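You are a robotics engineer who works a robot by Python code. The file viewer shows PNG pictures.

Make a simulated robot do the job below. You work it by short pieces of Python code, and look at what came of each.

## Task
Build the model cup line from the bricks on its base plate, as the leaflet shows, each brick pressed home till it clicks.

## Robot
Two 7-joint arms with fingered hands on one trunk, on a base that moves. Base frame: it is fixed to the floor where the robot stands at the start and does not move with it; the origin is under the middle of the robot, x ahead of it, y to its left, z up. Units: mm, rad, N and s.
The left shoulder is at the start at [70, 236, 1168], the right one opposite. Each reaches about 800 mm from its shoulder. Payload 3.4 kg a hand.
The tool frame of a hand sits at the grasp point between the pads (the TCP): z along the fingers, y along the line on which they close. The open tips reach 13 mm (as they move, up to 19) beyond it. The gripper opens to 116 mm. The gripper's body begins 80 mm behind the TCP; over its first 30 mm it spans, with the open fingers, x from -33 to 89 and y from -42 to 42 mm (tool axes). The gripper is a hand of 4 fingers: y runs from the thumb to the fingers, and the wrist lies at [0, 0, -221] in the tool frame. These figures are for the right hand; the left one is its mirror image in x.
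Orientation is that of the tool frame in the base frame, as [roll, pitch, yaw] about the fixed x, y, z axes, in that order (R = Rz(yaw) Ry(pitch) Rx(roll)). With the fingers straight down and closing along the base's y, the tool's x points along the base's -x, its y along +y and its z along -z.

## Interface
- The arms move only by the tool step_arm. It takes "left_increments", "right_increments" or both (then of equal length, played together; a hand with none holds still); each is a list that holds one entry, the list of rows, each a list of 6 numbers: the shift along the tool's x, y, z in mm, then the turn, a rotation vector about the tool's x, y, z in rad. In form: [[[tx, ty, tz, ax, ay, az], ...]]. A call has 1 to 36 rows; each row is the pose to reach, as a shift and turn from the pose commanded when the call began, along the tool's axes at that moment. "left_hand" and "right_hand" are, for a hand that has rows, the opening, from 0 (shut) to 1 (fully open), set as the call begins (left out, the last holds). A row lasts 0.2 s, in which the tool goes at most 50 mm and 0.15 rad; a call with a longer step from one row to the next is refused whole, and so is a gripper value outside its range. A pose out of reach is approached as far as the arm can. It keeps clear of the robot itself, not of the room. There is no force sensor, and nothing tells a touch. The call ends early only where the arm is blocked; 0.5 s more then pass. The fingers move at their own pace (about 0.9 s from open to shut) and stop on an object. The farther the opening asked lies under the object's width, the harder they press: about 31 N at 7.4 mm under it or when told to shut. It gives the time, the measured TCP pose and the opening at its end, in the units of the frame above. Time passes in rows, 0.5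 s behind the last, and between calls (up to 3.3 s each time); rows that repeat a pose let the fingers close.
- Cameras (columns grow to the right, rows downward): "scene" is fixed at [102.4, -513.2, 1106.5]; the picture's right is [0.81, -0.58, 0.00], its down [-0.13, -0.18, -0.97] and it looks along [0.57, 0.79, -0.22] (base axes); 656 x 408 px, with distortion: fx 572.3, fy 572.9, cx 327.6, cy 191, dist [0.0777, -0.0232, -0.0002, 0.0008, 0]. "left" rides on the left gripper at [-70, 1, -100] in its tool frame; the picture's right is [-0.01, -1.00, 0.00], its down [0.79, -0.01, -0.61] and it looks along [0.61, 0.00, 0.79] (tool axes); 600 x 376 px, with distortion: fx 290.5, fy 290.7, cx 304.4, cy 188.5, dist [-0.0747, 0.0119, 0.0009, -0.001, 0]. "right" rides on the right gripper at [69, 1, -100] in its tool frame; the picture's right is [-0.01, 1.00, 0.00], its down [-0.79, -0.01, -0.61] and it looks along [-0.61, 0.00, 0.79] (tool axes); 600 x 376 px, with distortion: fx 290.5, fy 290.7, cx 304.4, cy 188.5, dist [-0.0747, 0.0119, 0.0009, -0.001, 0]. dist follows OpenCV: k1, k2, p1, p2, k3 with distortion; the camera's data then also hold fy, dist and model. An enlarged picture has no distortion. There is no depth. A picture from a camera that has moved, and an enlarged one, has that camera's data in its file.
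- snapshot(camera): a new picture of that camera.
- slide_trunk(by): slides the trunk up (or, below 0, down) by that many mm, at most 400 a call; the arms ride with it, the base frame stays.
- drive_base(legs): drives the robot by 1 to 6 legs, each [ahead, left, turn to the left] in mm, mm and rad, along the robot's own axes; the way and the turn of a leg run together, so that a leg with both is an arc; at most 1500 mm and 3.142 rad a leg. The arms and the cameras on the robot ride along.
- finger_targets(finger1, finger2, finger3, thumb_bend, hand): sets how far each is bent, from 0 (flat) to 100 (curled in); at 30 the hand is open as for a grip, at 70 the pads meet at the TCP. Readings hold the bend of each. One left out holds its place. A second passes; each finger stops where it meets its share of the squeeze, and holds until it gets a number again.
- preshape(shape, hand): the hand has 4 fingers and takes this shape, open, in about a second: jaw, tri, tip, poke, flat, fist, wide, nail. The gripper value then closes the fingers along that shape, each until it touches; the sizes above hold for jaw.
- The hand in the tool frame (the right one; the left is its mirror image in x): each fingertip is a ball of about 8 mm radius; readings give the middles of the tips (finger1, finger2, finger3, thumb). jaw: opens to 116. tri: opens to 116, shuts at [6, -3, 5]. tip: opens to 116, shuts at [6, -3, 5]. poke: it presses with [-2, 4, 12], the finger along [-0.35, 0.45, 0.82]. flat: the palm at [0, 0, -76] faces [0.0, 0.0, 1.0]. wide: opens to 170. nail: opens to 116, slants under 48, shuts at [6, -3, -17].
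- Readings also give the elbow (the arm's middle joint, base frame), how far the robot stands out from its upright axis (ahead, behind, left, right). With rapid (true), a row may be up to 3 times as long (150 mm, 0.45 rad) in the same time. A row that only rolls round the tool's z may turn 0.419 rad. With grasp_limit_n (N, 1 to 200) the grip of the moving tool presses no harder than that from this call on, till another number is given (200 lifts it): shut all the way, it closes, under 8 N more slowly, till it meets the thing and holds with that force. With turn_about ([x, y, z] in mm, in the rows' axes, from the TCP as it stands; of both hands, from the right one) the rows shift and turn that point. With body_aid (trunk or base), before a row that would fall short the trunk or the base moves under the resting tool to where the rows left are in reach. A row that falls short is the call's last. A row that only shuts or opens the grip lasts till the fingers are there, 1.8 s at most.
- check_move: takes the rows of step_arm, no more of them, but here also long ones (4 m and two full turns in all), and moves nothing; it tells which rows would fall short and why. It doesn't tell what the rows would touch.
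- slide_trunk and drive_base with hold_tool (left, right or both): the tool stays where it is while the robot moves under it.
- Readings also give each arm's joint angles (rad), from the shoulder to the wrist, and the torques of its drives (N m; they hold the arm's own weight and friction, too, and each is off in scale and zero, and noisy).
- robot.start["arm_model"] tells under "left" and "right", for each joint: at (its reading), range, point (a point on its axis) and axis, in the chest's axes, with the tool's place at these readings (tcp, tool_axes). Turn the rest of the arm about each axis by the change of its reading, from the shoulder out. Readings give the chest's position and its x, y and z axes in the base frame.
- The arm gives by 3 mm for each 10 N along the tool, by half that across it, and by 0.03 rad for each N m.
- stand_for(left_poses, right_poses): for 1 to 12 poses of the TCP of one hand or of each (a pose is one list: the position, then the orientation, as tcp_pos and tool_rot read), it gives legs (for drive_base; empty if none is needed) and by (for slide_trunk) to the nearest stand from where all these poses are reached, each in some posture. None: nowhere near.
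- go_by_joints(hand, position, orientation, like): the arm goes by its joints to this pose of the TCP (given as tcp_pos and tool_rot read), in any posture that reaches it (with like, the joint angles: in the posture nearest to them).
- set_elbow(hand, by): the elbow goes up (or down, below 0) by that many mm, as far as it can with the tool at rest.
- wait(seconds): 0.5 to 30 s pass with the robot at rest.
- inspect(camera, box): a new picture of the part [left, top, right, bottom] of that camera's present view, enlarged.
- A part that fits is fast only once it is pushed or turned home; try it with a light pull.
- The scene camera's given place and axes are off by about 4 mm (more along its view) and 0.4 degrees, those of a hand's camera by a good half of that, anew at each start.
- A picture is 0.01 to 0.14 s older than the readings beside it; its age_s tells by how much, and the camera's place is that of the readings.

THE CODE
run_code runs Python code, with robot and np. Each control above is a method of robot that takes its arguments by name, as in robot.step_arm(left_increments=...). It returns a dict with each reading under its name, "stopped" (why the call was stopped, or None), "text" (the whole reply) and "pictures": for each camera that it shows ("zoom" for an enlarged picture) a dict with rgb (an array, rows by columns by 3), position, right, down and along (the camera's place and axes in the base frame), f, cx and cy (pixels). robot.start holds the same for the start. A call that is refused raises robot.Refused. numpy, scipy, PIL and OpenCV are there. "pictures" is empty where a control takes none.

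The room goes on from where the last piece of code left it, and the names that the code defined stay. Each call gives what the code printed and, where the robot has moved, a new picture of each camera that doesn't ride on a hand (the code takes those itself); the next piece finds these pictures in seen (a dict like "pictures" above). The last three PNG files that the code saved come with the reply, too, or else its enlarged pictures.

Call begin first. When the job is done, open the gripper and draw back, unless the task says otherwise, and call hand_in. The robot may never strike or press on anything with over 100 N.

Request:
begin()

```text
The code runs in /workdir/runs/start0.
time: 0.0
left_tcp_pos: [341.2, 319.4, 1098.5]
left_tool_rot: [-3.138, -0.001, -3.14]
left_gripper_width: 116.0
left_shape: jaw
left_bend: [30.0, 30.0, 30.0, 30.0]
left_fingertips: [[-19.3, 66.7, 5.2], [19.2, 66.1, 5.3], [18.8, -66.2, 4.9], [-18.6, -66.0, 5.3]]
left_joint angles: [1.578, 1.407, -1.033, 2.175, -1.239, 2.011, -0.726]
left_joint torques: [5.36, -0.07, 5.19, -1.39, -0.12, -0.08, 0.05]
left_elbow: [138.1, 502.8, 1183.6]
right_tcp_pos: [347.7, 12.2, 1088.2]
right_tool_rot: [-3.138, -0.001, -3.141]
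right_gripper_width: 115.6
right_shape: jaw
right_bend: [30.0, 30.0, 30.0, 30.0]
right_fingertips: [[19.1, 66.2, 5.3], [-19.1, 65.8, 5.1], [-19.1, -65.8, 4.8], [19.1, -65.5, 4.5]]
right_joint angles: [1.559, 0.195, -1.115, 1.84, 1.686, -2.011, 0.096]
right_joint torques: [10.1, -0.29, 5.71, -0.05, 0.04, -0.03, -0.03]
right_elbow: [341.5, -262.7, 1176.8]
trunk travel left (down, up): [-675.0, 265.0]
robot x, y, heading: [-0.9, -0.8, 0.005]
stands out: [437.0, 263.0, 572.0, 324.0]
chest position: [2.1, 1.6, 1169.1]
chest axes: [[1.0, 0.0, -0.0023], [0.0, 1.0, -0.0013], [0.0023, 0.0013, 1.0]]
at 0 s; pictures: scene
```

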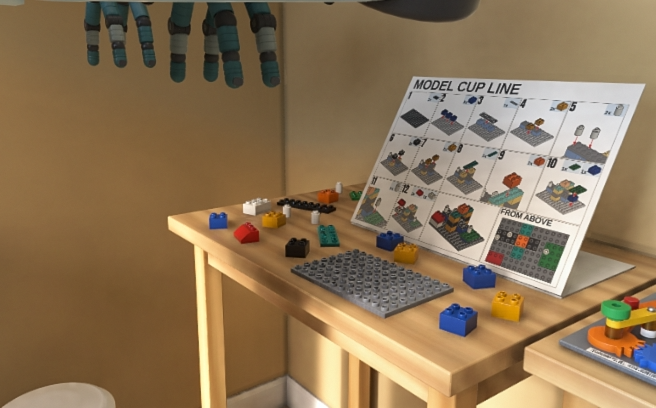

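```python
from PIL import Image
import cv2, json
print(robot.start.keys())
print(robot.start['arm_model'])
def save(p,name,scale=1):
    im=Image.fromarray(np.asarray(p['rgb']).astype(np.uint8))
    if scale!=1: im=im.resize((int(im.width*scale),int(im.height*scale)),Image.LANCZOS)
    im.save(name)
r=robot.inspect(camera='scene',box=[345,65,656,305])
print(r['text'])
z=r['pictures']['zoom']; print({k:v for k,v in z.items() if k!='rgb'}, z['rgb'].shape)
save(z,'a.png')
r=robot.snapshot(camera='left'); save(r['pictures']['left'],'b.png')
r=robot.snapshot(camera='right'); save(r['pictures']['right'],'c.png');print({k:v for k,v in r['pictures']['right'].items() if k!='rgb'})
```

```text
dict_keys(['stopped', 'text', 'time', 'left_tcp_pos', 'left_tool_rot', 'left_gripper_width', 'left_shape', 'left_bend', 'left_fingertips', 'left_joint angles', 'left_joint torques', 'left_elbow', 'right_tcp_pos', 'right_tool_rot', 'right_gripper_width', 'right_shape', 'right_bend', 'right_fingertips', 'right_joint angles', 'right_joint torques', 'right_elbow', 'trunk travel left (down, up)', 'robot x, y, heading', 'stands out', 'chest position', 'chest axes', 'pictures', 'arm_model'])
{'left': {'at': [1.57865, 1.40586, -1.03306, 2.17538, -1.23901, 2.01027, -0.72641], 'range': [[-1.15192, 2.96706], [-0.40143, 2.56563], [-2.56563, 2.56563], [0.03491, 2.51327], [-2.86234, 2.86234], [-2.00713, 2.00713], [-3.00197, 3.00197]], 'point': [[67.3, 167.6, 0.5], [67.3, 234.5, 0.6], [80.8, 315.5, 0.8], [136.4, 500.3, 16.3], [212.2, 455.4, 66.3], [335.9, 315.7, 154.3], [336.1, 315.8, 99.3]], 'axis': [[0.0, -1.0, -0.0013], [-0.0101, -0.0013, 0.9999], [-0.1642, -0.9864, -0.003], [0.5139, -0.083, -0.8538], [-0.5994, 0.6773, -0.4266], [0.7476, 0.6641, 0.0039], [-0.0037, -0.0017, 1.0]], 'slides': [False, False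, False, False, False, False, False], 'tcp': [336.7, 316.0, -67.1], 'tool_axes': [[-1.0, 0.0001, -0.0037], [0.0001, 1.0, 0.0017], [0.0037, 0.0017, -1.0]]}, 'right': {'at': [1.55945, 0.19478, -1.11457, 1.83888, 1.68616, -2.01062, 0.09617], 'range': [[-1.15192, 2.96706], [-0.40143, 2.56563], [-2.56563, 2.56563], [0.03491, 2.51327], [-2.86234, 2.86234], [-2.00713, 2.00713], [-3.00197, 3.00197]], 'point': [[67.3, -170.7, 0.0], [67.3, -237.6, -0.1], [147.8, -253.5, -0.8], [340.8, -265.4, 10.0], [360.6, -176.6, 54.6], [342.4, 9.1, 142.7], [342.6, 9.2, 87.7]], 'axis': [[0.0, -1.0, -0.0013], [-0.0091, 0.0013, -1.0], [0.981, -0.1936, -0.0092], [-0.0771, -0.4334, 0.8979], [-0.0884, 0.9, 0.4269], [0.9954, 0.0961, 0.0037], [0.0036, 0.0016, -1.0]], 'slides': [False, False, False, False, False, False, False], 'tcp': [343.2, 9.5, -78.7], 'tool_axes': [[-1.0, 0.0, -0.0036], [0.0, 1.0, 0.0016], [0.0036, 0.0016, -1.0]]}}
1.72 times; it has an f, cx and cy of its own
{'position': array([ 102.4, -513.2, 1106.5]), 'right': array([ 0.8124, -0.5831,  0.    ]), 'down': array([-0.1308, -0.1823, -0.9745]), 'along': array([ 0.5683,  0.7917, -0.2244]), 'f': 985.8, 'cx': 61.2, 'cy': 215.9, 'age_s': 0.084} (412, 656, 3)
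{'position': array([ 279.2,   12.7, 1188.1]), 'right': array([9.7e-03, 1.0e+00, 1.0e-04]), 'down': array([ 0.796 , -0.0078,  0.6053]), 'along': array([ 0.6052, -0.0058, -0.796 ]), 'f': 290.5, 'cx': 304.4, 'cy': 188.5, 'fy': 290.7, 'dist': array([-0.0747,  0.0119,  0.0009, -0.001 ,  0.    ]), 'model': 'radial', 'age_s': 0.02}
at 0 s; pictures: a.png, b.png, c.png
```

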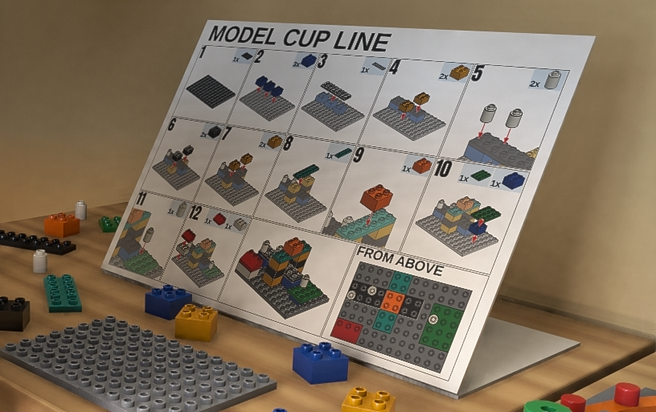

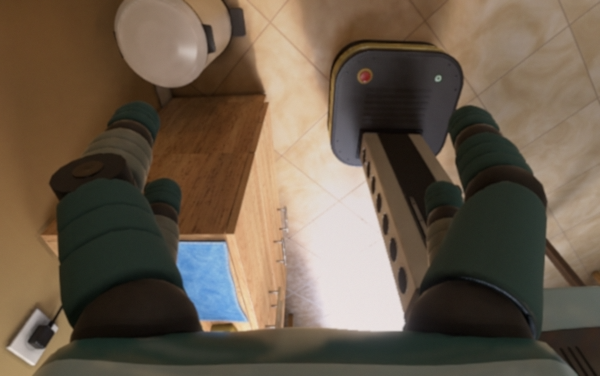

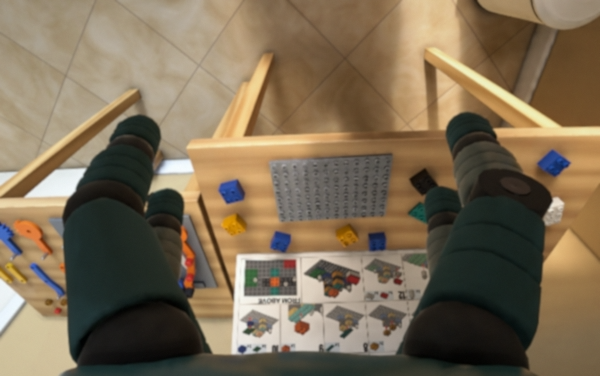

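```python
def zoom(cam,box,name=None,scale=1):
    r=robot.inspect(camera=cam,box=list(box)); z=r['pictures']['zoom']
    if name: save(z,name,scale)
    return z
zoom('scene',[390,85,520,166],'a.png',1.6)
zoom('scene',[500,90,640,177],'b.png',1.6)
zoom('scene',[370,130,500,211],'c.png',1.6)
```

```text
at 0 s; pictures: a.png, b.png, c.png
```

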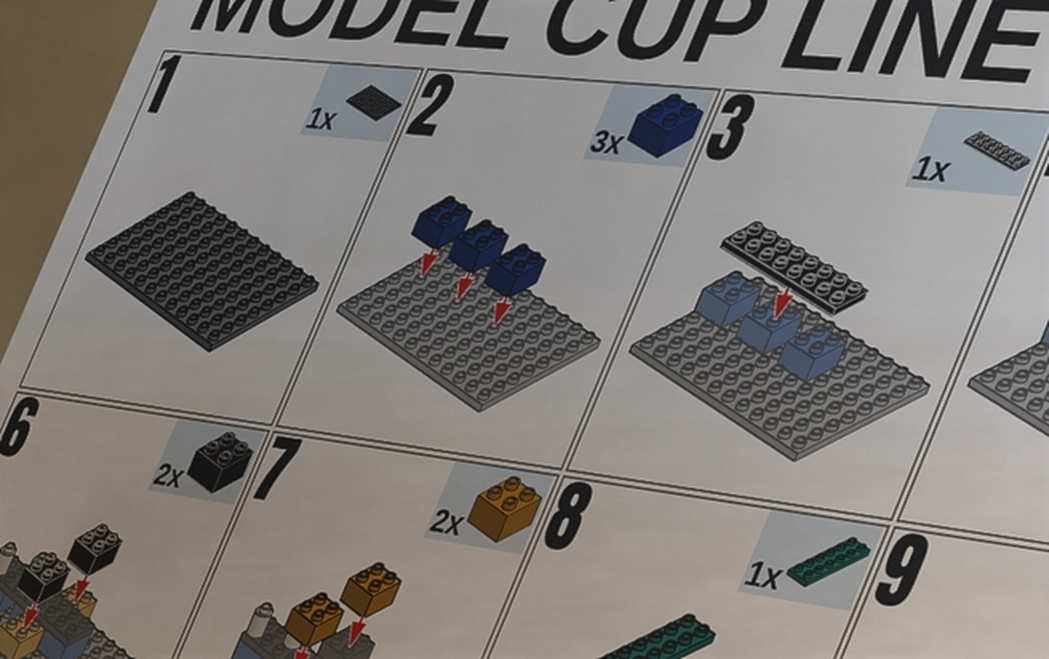

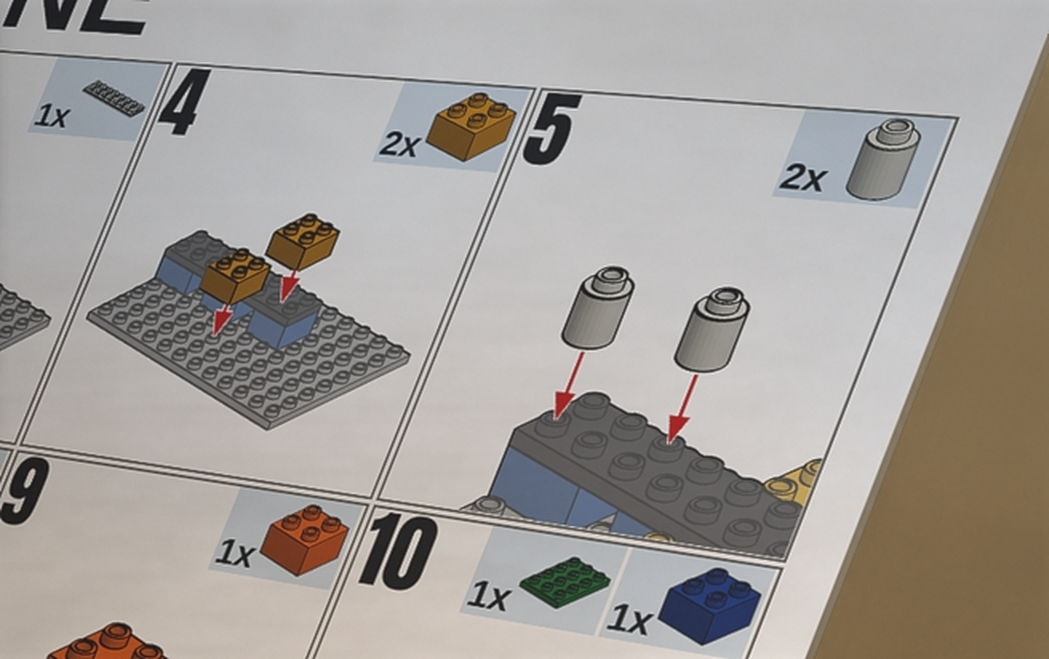

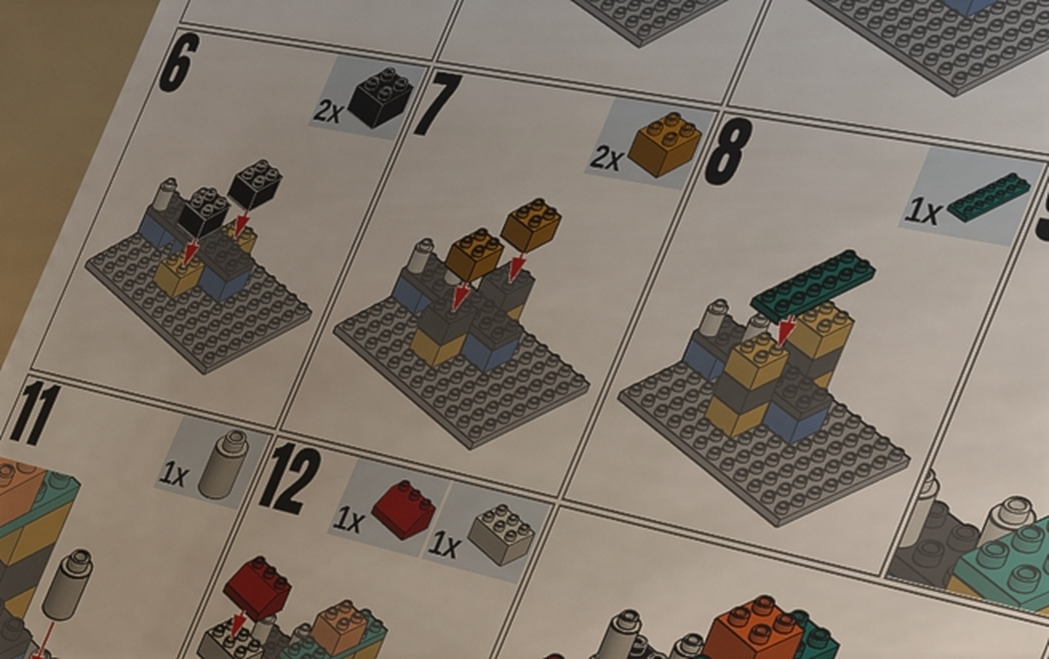

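```python
zoom('scene',[475,145,605,226],'a.png',1.6)
zoom('scene',[350,170,500,264],'b.png',1.6)
zoom('scene',[465,205,595,286],'c.png',1.6)
```

```text
at 0 s; pictures: a.png, b.png, c.png
```

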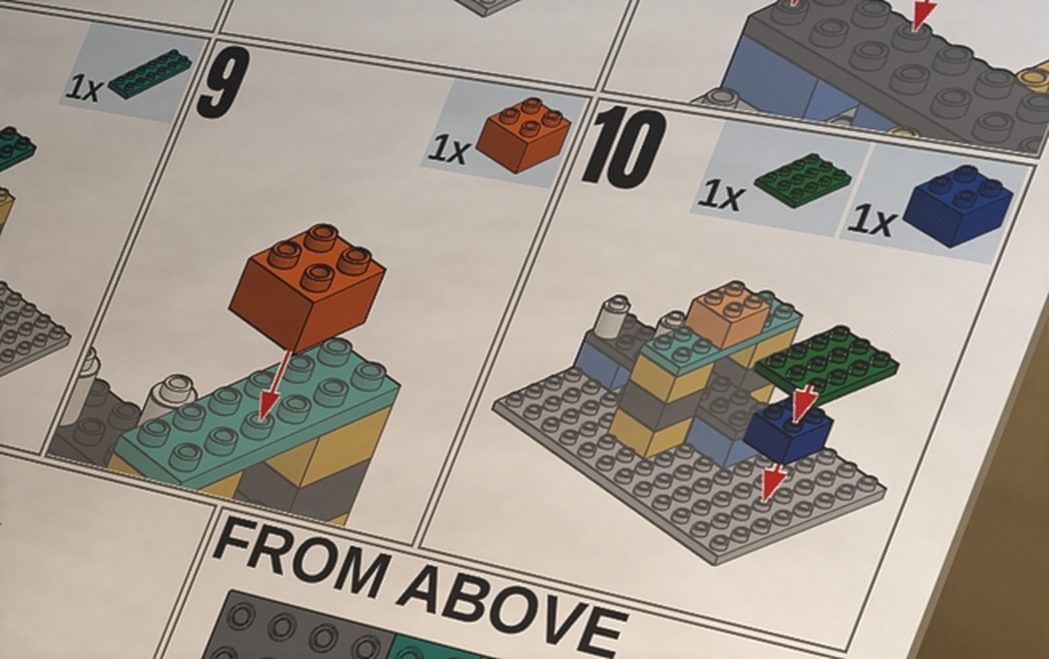

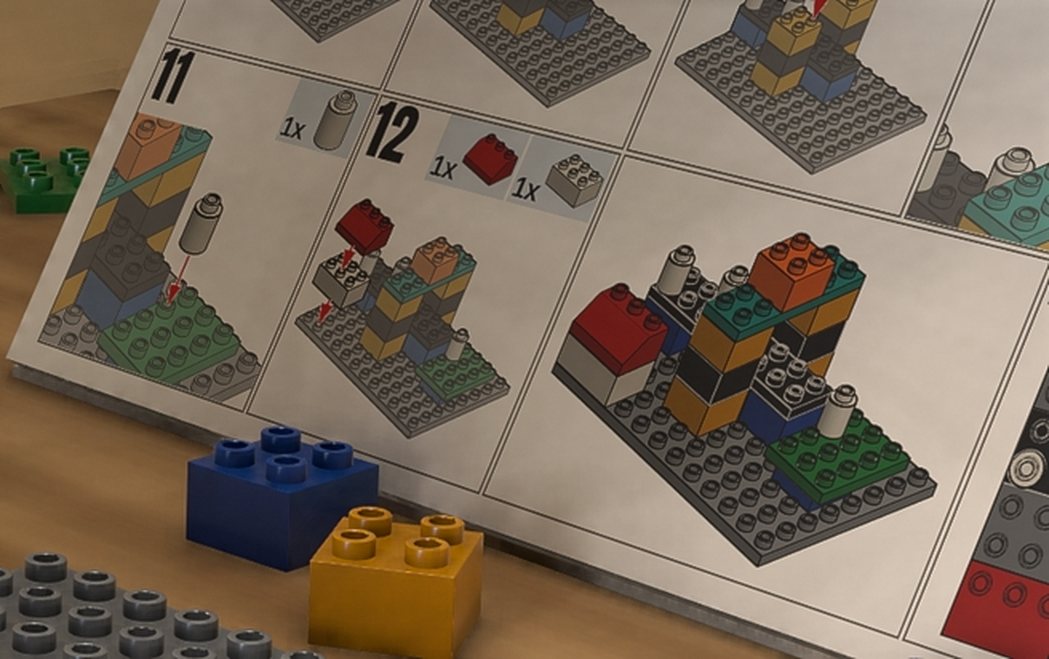

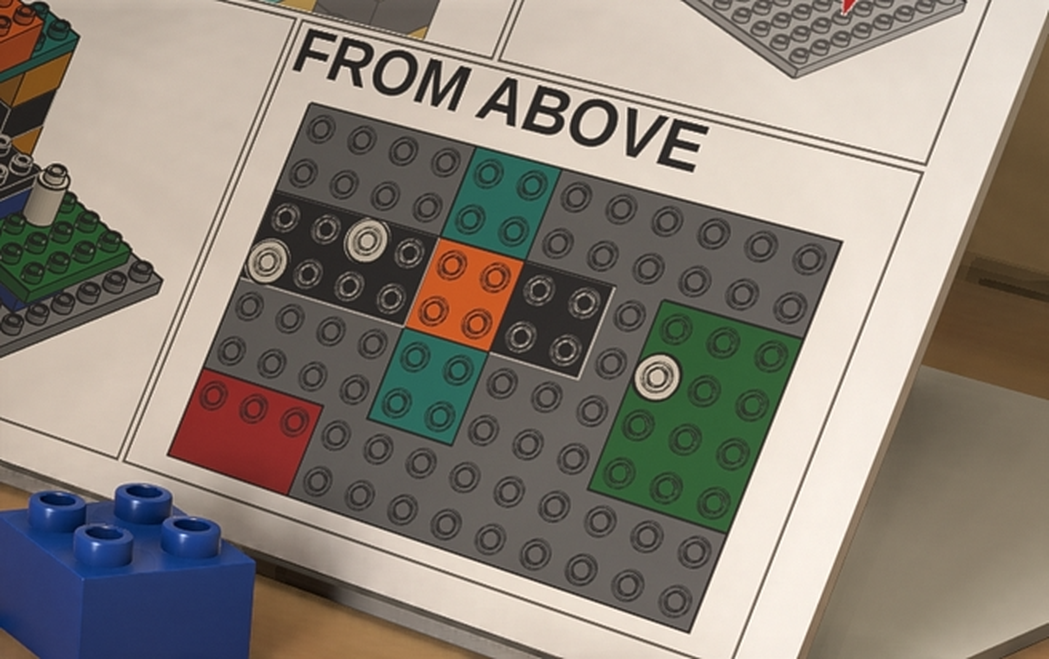

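```python
import time
zoom('scene',[190,165,380,283],'a.png',1.6)
zoom('scene',[280,220,470,338],'b.png',1.6)
zoom('scene',[400,240,590,358],'c.png',1.6)
```

```text
at 0 s; pictures: a.png, b.png, c.png
```

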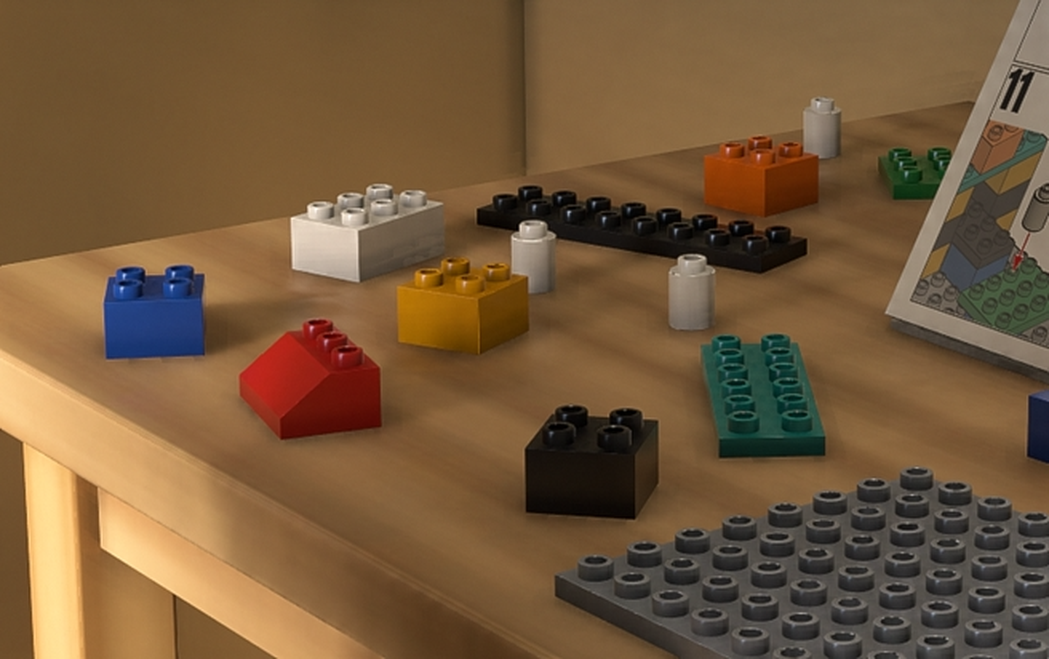

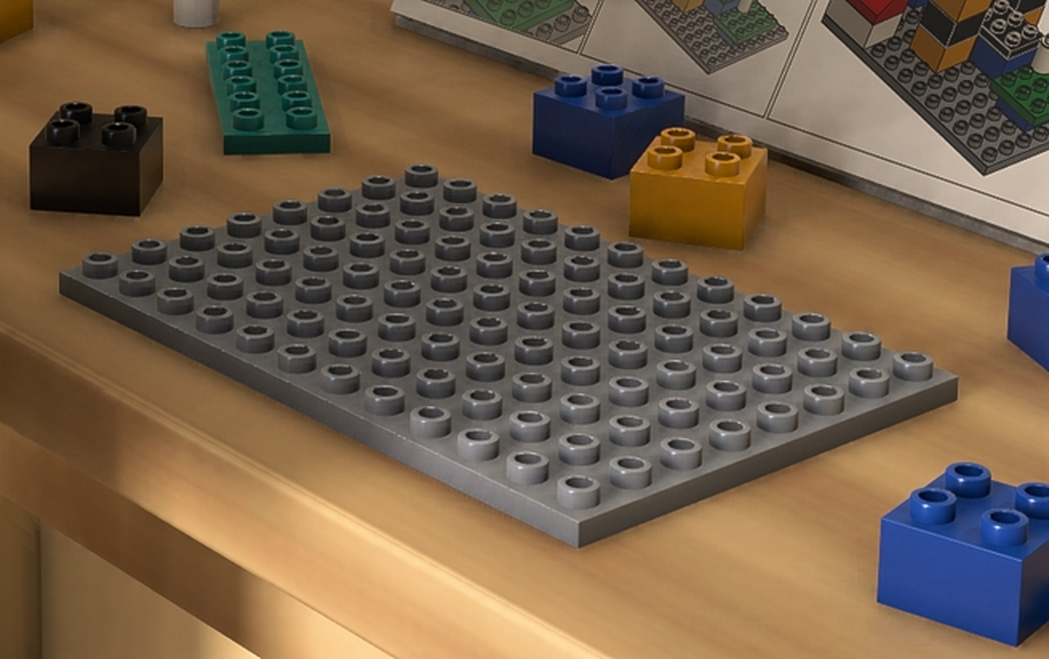

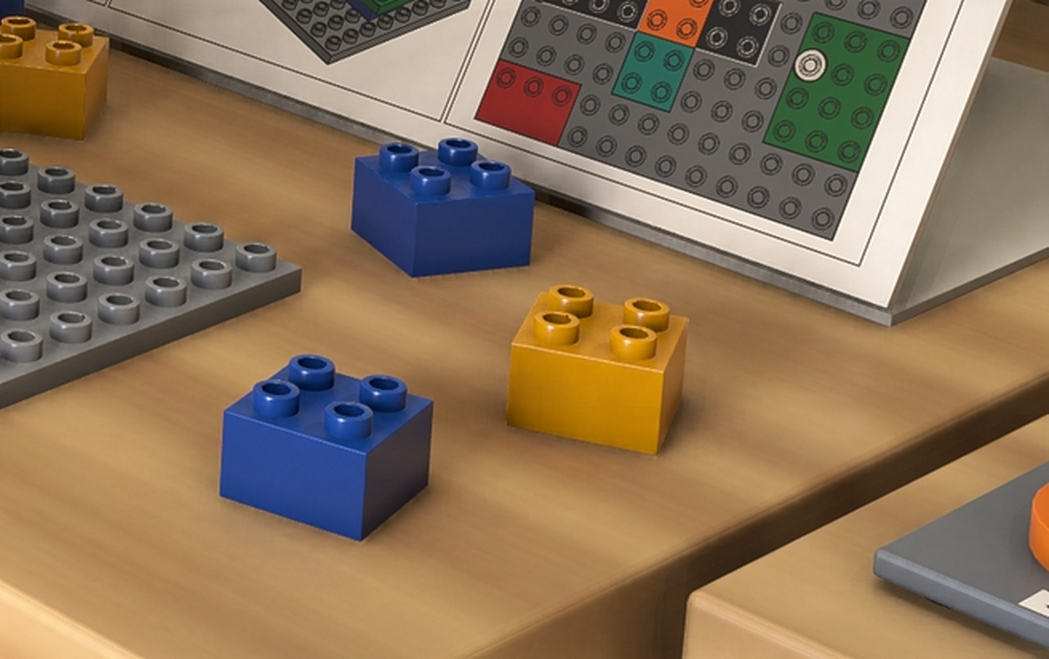

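```python
K0=np.array([[985.8,0,61.2],[0,985.8,215.9],[0,0,1]])
cor=np.array([[207,19],[595,36],[457,392],[101,268]],float)
n=(np.linalg.inv(K0)@np.c_[cor,np.ones(4)].T).T[:,:2]
Hl=cv2.getPerspectiveTransform(np.float32([[0,0],[1,0],[1,1],[0,1]]),np.float32(n))
print('aspect',np.linalg.norm(Hl[:,0])/np.linalg.norm(Hl[:,1]), Hl[:,0]@Hl[:,1]/np.linalg.norm(Hl[:,0])/np.linalg.norm(Hl[:,1]))
asp=np.linalg.norm(Hl[:,0])/np.linalg.norm(Hl[:,1])
def leaf(u0,v0,u1,v1,name,W=1000):
    pts=np.array([[u0,v0,1],[u1,v0,1],[u1,v1,1],[u0,v1,1]]).T
    q=Hl@pts; q=(q/q[2]).T
    px,_=cv2.projectPoints(q,np.zeros(3),np.zeros(3),np.array([[572.3,0,327.6],[0,572.9,191],[0,0,1]]),np.array([0.0777,-0.0232,-0.0002,0.0008,0]))
    px=px[:,0]
    box=[int(px[:,0].min()-1),int(px[:,1].min()-1),int(px[:,0].max()+2),int(px[:,1].max()+2)]
    z=zoom('scene',box)
    K=np.array([[z['f'],0,z['cx']],[0,z['f'],z['cy']],[0,0,1]])
    Hh=int(W*(v1-v0)/((u1-u0)*asp))
    S=np.array([[(u1-u0)/W,0,u0],[0,(v1-v0)/Hh,v0],[0,0,1]])
    im=cv2.warpPerspective(np.asarray(z['rgb']).astype(np.uint8),K@Hl@S,(W,Hh),flags=cv2.INTER_CUBIC|cv2.WARP_INVERSE_MAP)
    im=np.clip(im.astype(float)*1.35,0,255).astype(np.uint8)
    Image.fromarray(im).save(name)
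    return im
leaf(0.21,0.12,0.41,0.40,'a.png');leaf(0.40,0.12,0.60,0.40,'b.png');leaf(0.59,0.12,0.79,0.40,'c.png');
```

```text
aspect 1.3898467441041666 -0.008725687116256344
at 0 s; pictures: a.png, b.png, c.png
```

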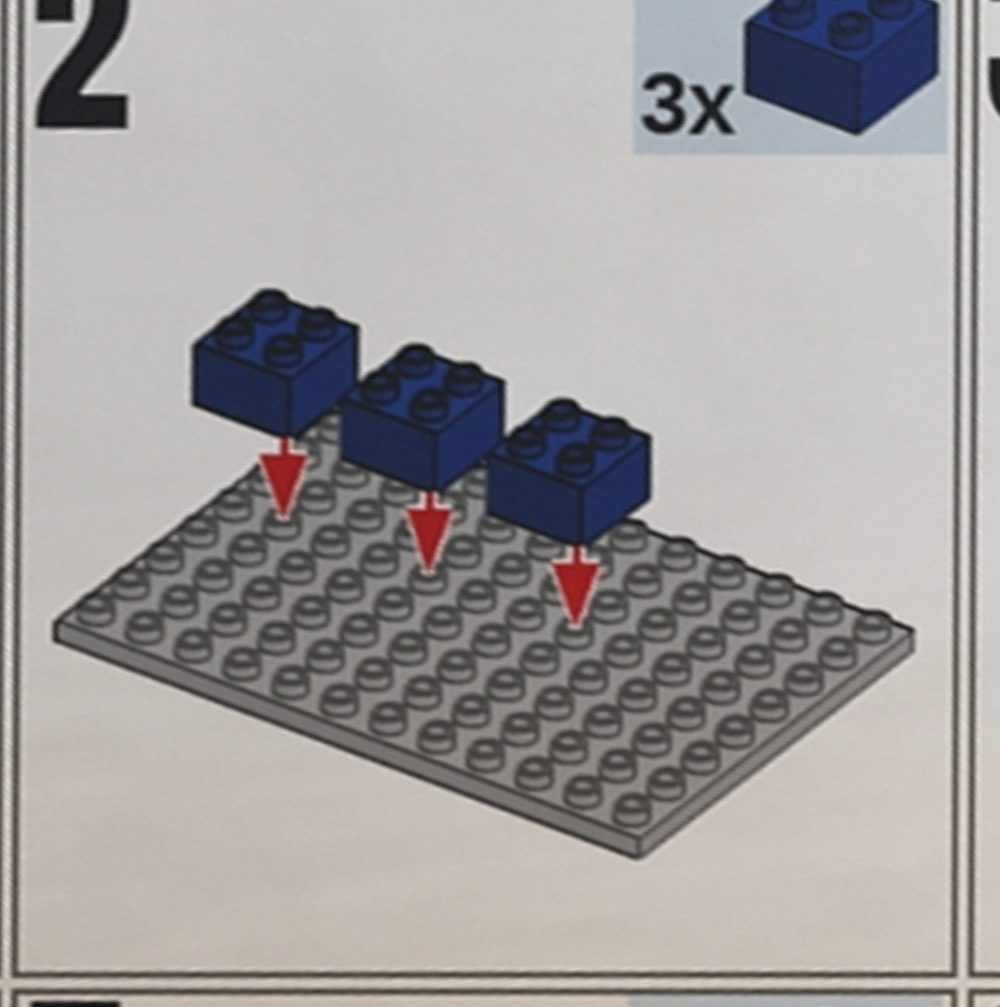

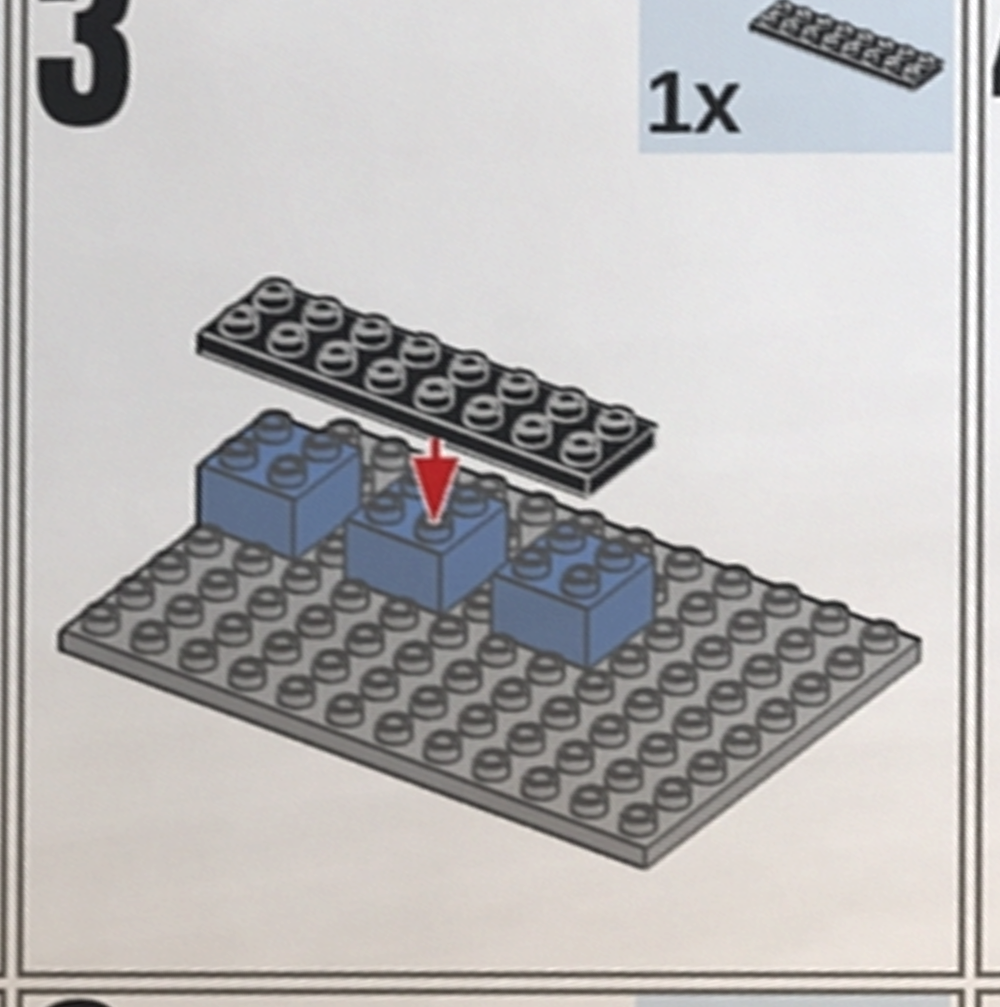

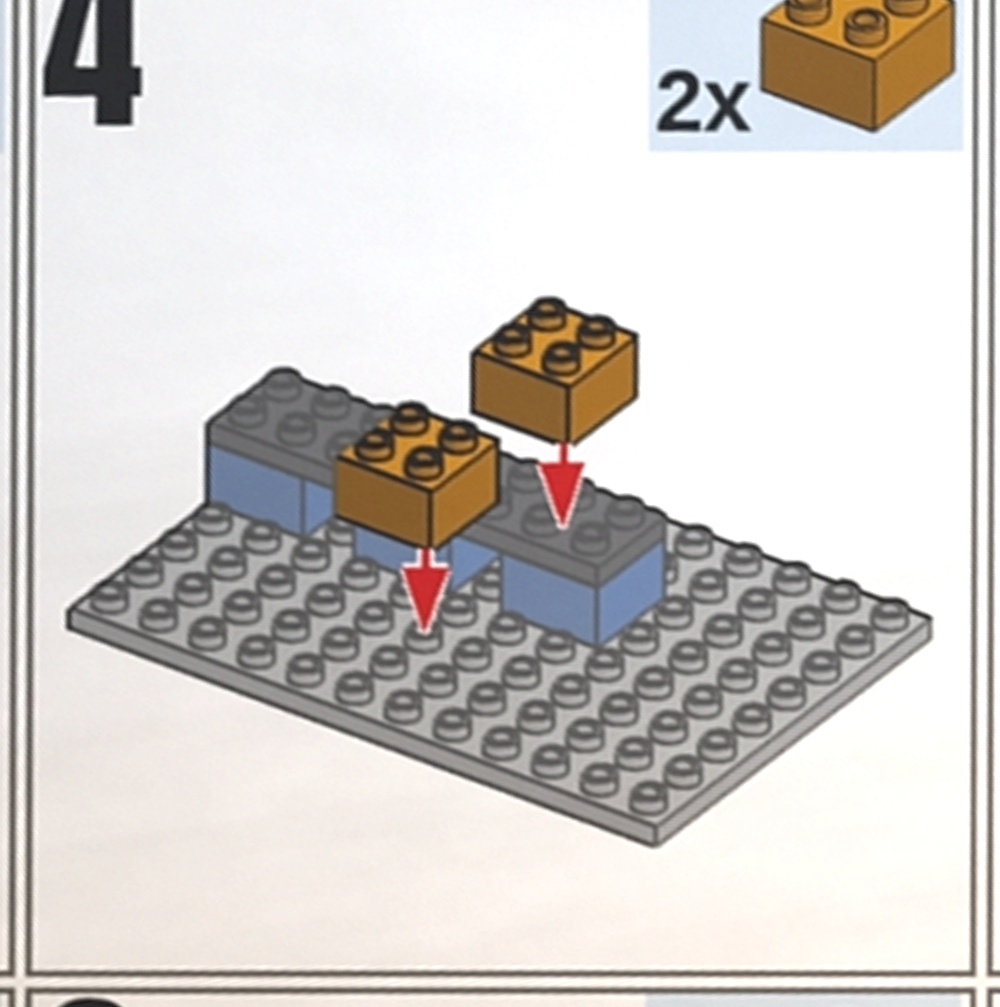

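```python
leaf(0.78,0.39,0.99,0.68,'a.png');leaf(0.40,0.67,0.70,0.98,'b.png');leaf(0.01,0.67,0.41,0.98,'c.png',1400);
```

```text
at 0 s; pictures: a.png, b.png, c.png
```

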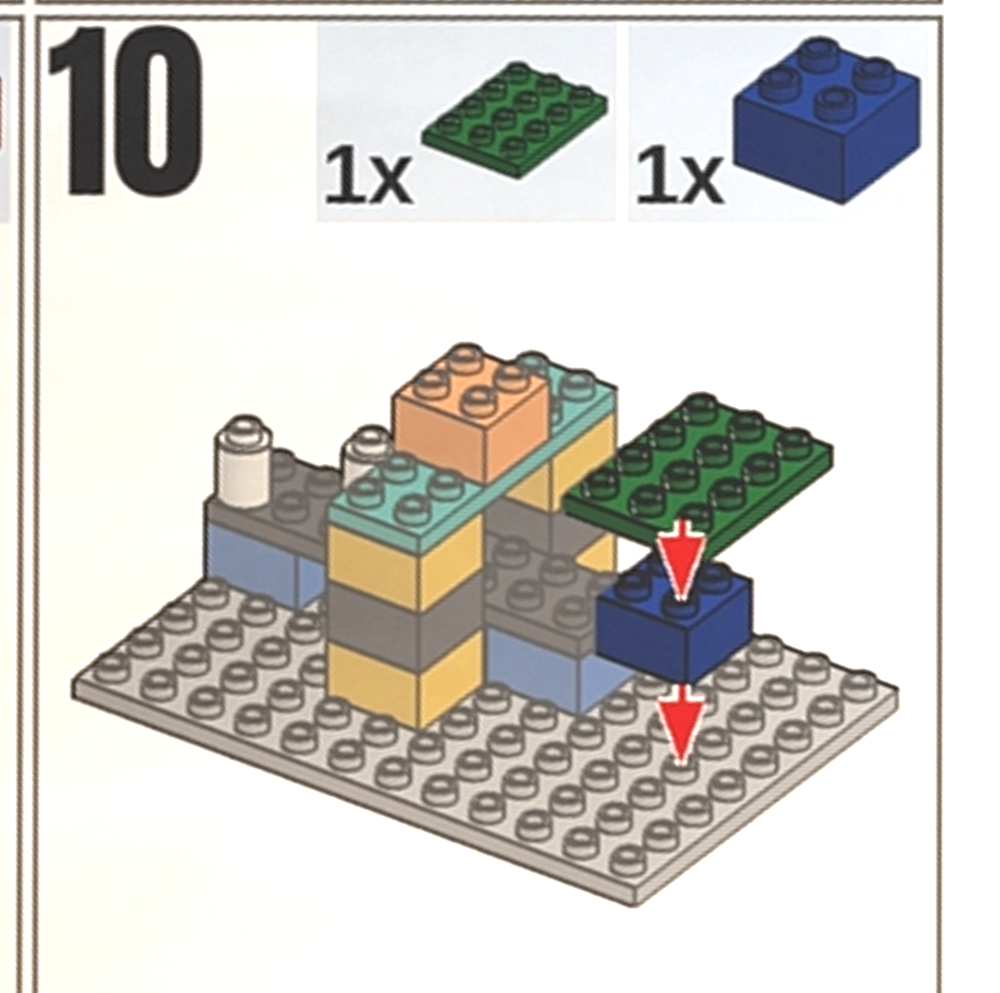

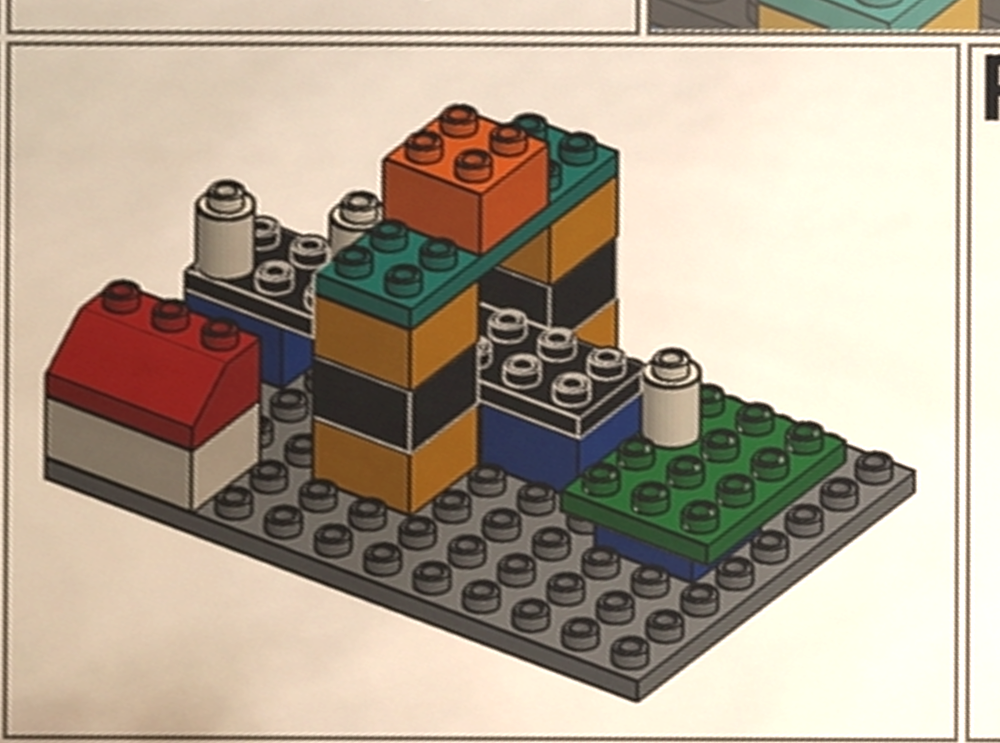

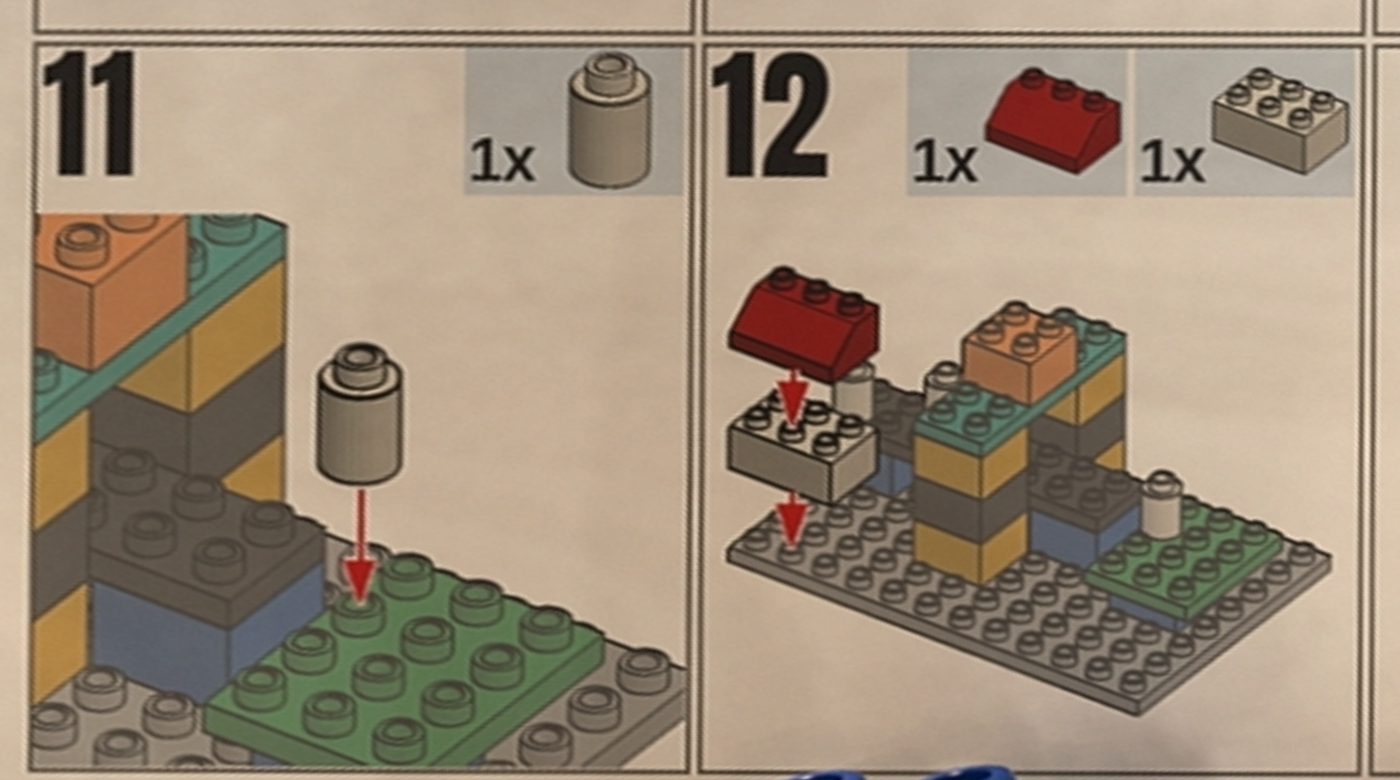

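```python
leaf(0.01,0.39,0.41,0.68,'a.png',1400);leaf(0.40,0.39,0.80,0.68,'b.png',1400);leaf(0.68,0.67,0.99,0.98,'c.png',1000);
```

```text
at 0 s; pictures: a.png, b.png, c.png
```

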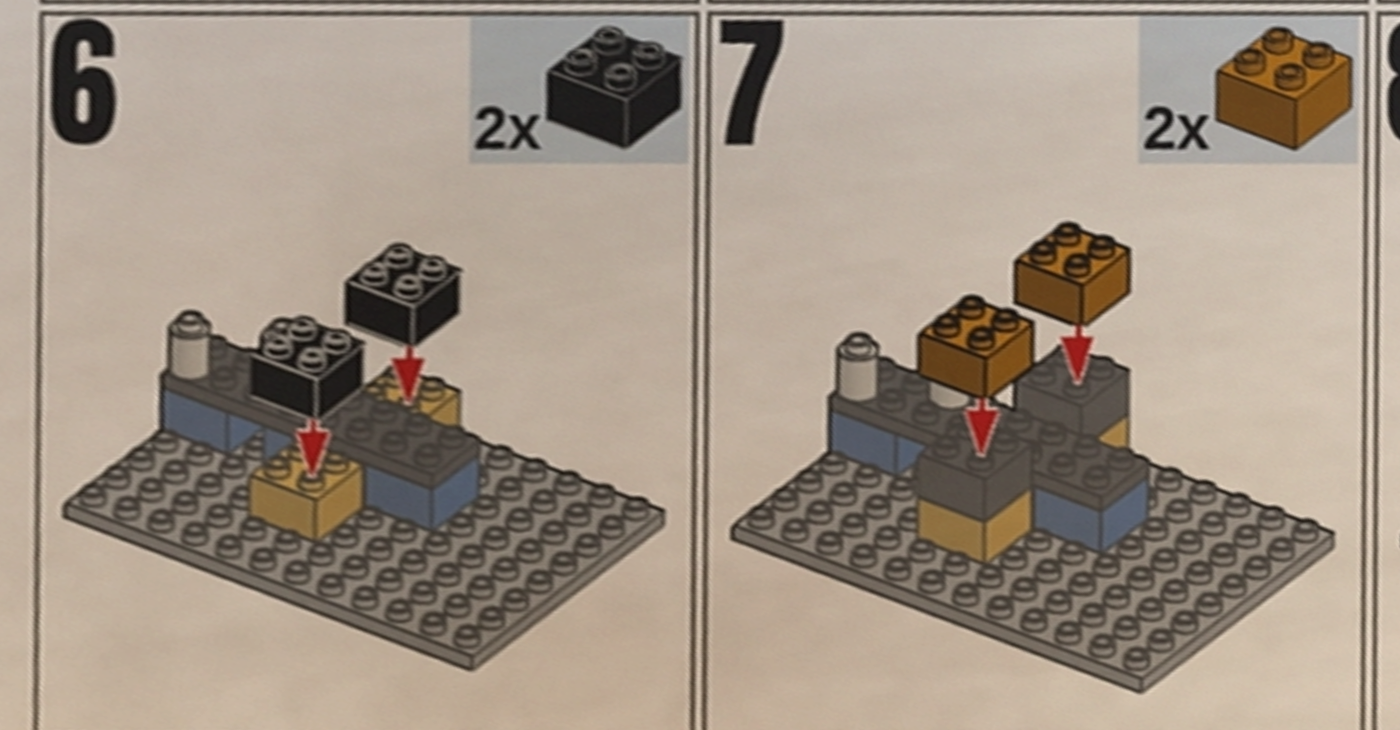

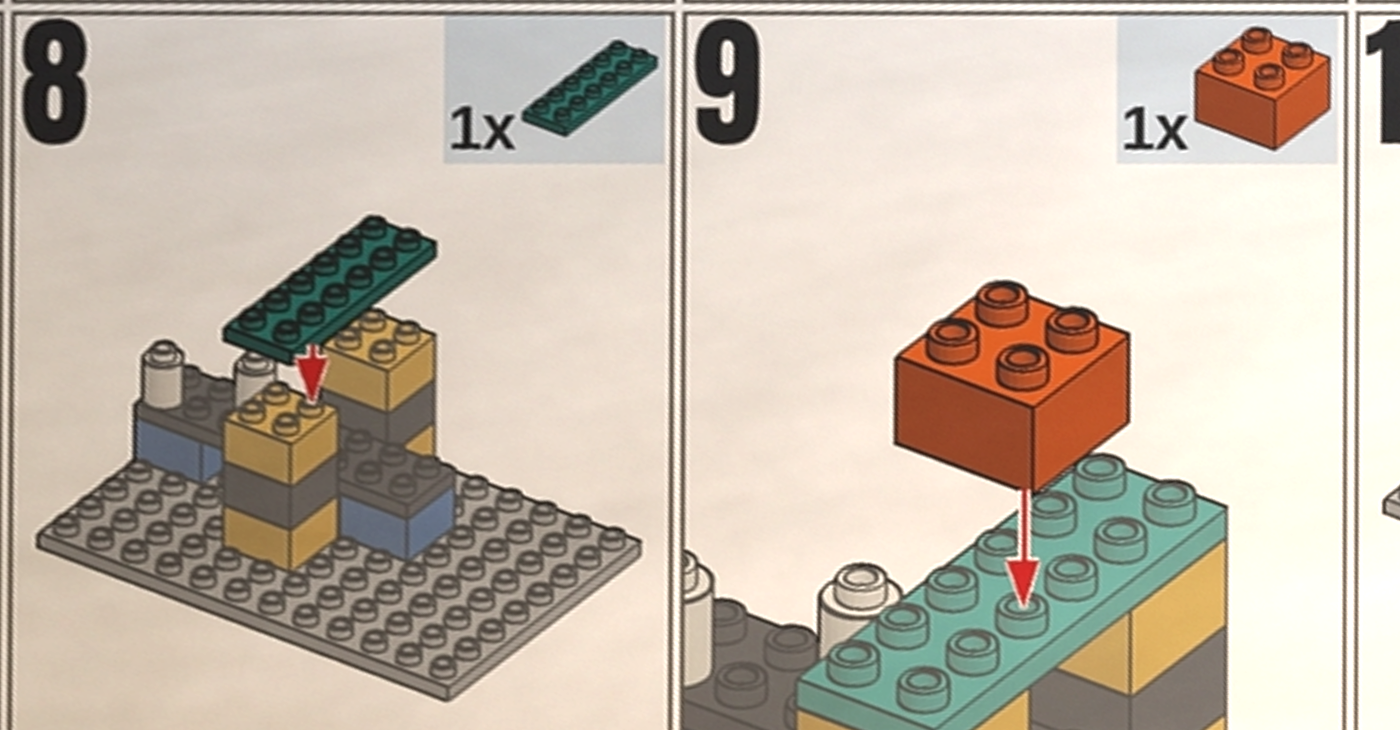

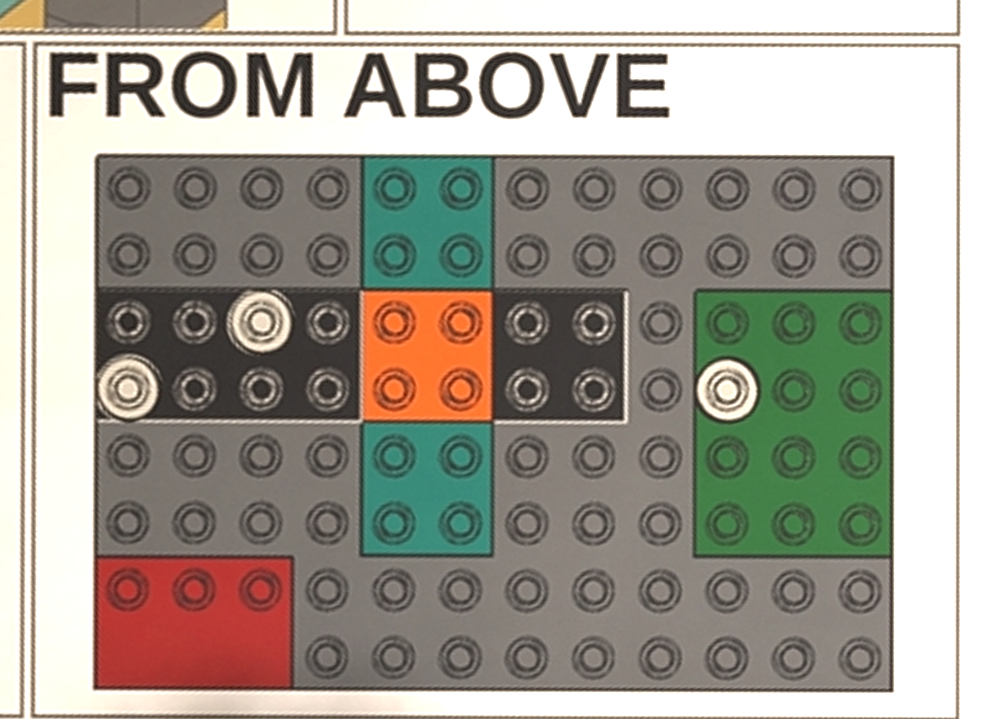

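```python
from scipy.spatial.transform import Rotation as Rot
from scipy.optimize import least_squares
np.set_printoptions(precision=2,suppress=True,linewidth=160)
def camR(p): 
    R=np.array([p['right'],p['down'],p['along']],float).T
    U,_,V=np.linalg.svd(R); return U@V
def camK(p): return np.array([[p['f'],0,p['cx']],[0,p.get('fy',p['f']),p['cy']],[0,0,1.]])
def camD(p): return np.array(p.get('dist',np.zeros(5)),float)
def ray(p,uv):
    uv=np.array(uv,float).reshape(-1,1,2)
    n=cv2.undistortPoints(uv,camK(p),camD(p))[:,0]
    d=np.c_[n,np.ones(len(n))]@camR(p).T
    return d/np.linalg.norm(d,axis=1)[:,None]
def proj(p,X):
    X=np.array(X,float).reshape(-1,3)
    Xc=(X-p['position'])@camR(p)
    return cv2.projectPoints(Xc,np.zeros(3),np.zeros(3),camK(p),camD(p))[0][:,0]
def onz(p,uv,z):
    d=ray(p,uv); o=np.array(p['position'],float)
    return o+d*((z-o[2])/d[:,2])[:,None]
def tri(obs):
    A=np.zeros((3,3));b=np.zeros(3)
    for p,uv in obs:
        d=ray(p,uv)[0];M=np.eye(3)-np.outer(d,d);A+=M;b+=M@p['position']
    X=np.linalg.solve(A,b)
    return X,[float(np.linalg.norm(np.cross(X-p['position'],ray(p,uv)[0]))) for p,uv in obs]
def snap(cam,name=None,scale=1):
    p=robot.snapshot(camera=cam)['pictures'][cam]
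    if name: save(p,name,scale)
    return p
zs=zoom('scene',[280,220,470,338]); pr=snap('right')
zr=zoom('right',[250,130,410,230],'a.png',1.6)
sc=np.array([[60,273],[580,522],[958,377]])/1.6
for a,b in zip(sc,[[392,153],[271,160],[277,222]]):
    print(tri([(zs,a),(pr,b)]))
print({k:v for k,v in zr.items() if k!='rgb'}, zr['rgb'].shape)
```

```text
(array([501.77, 139.38, 816.66]), [4.624671892126861, 4.624671892126866])
(array([516.87, -42.68, 811.82]), [5.795917585957044, 5.7959175859570955])
(array([639.87, -40.35, 815.62]), [2.76448376656019, 2.7644837665604443])
{'position': array([ 279.2,   12.7, 1188.1]), 'right': array([0.01, 1.  , 0.  ]), 'down': array([ 0.8 , -0.01,  0.61]), 'along': array([ 0.61, -0.01, -0.8 ]), 'f': 1077.2, 'cx': 202.6, 'cy': 220.4, 'age_s': 0.02} (377, 600, 3)
at 0 s; pictures: a.png
```

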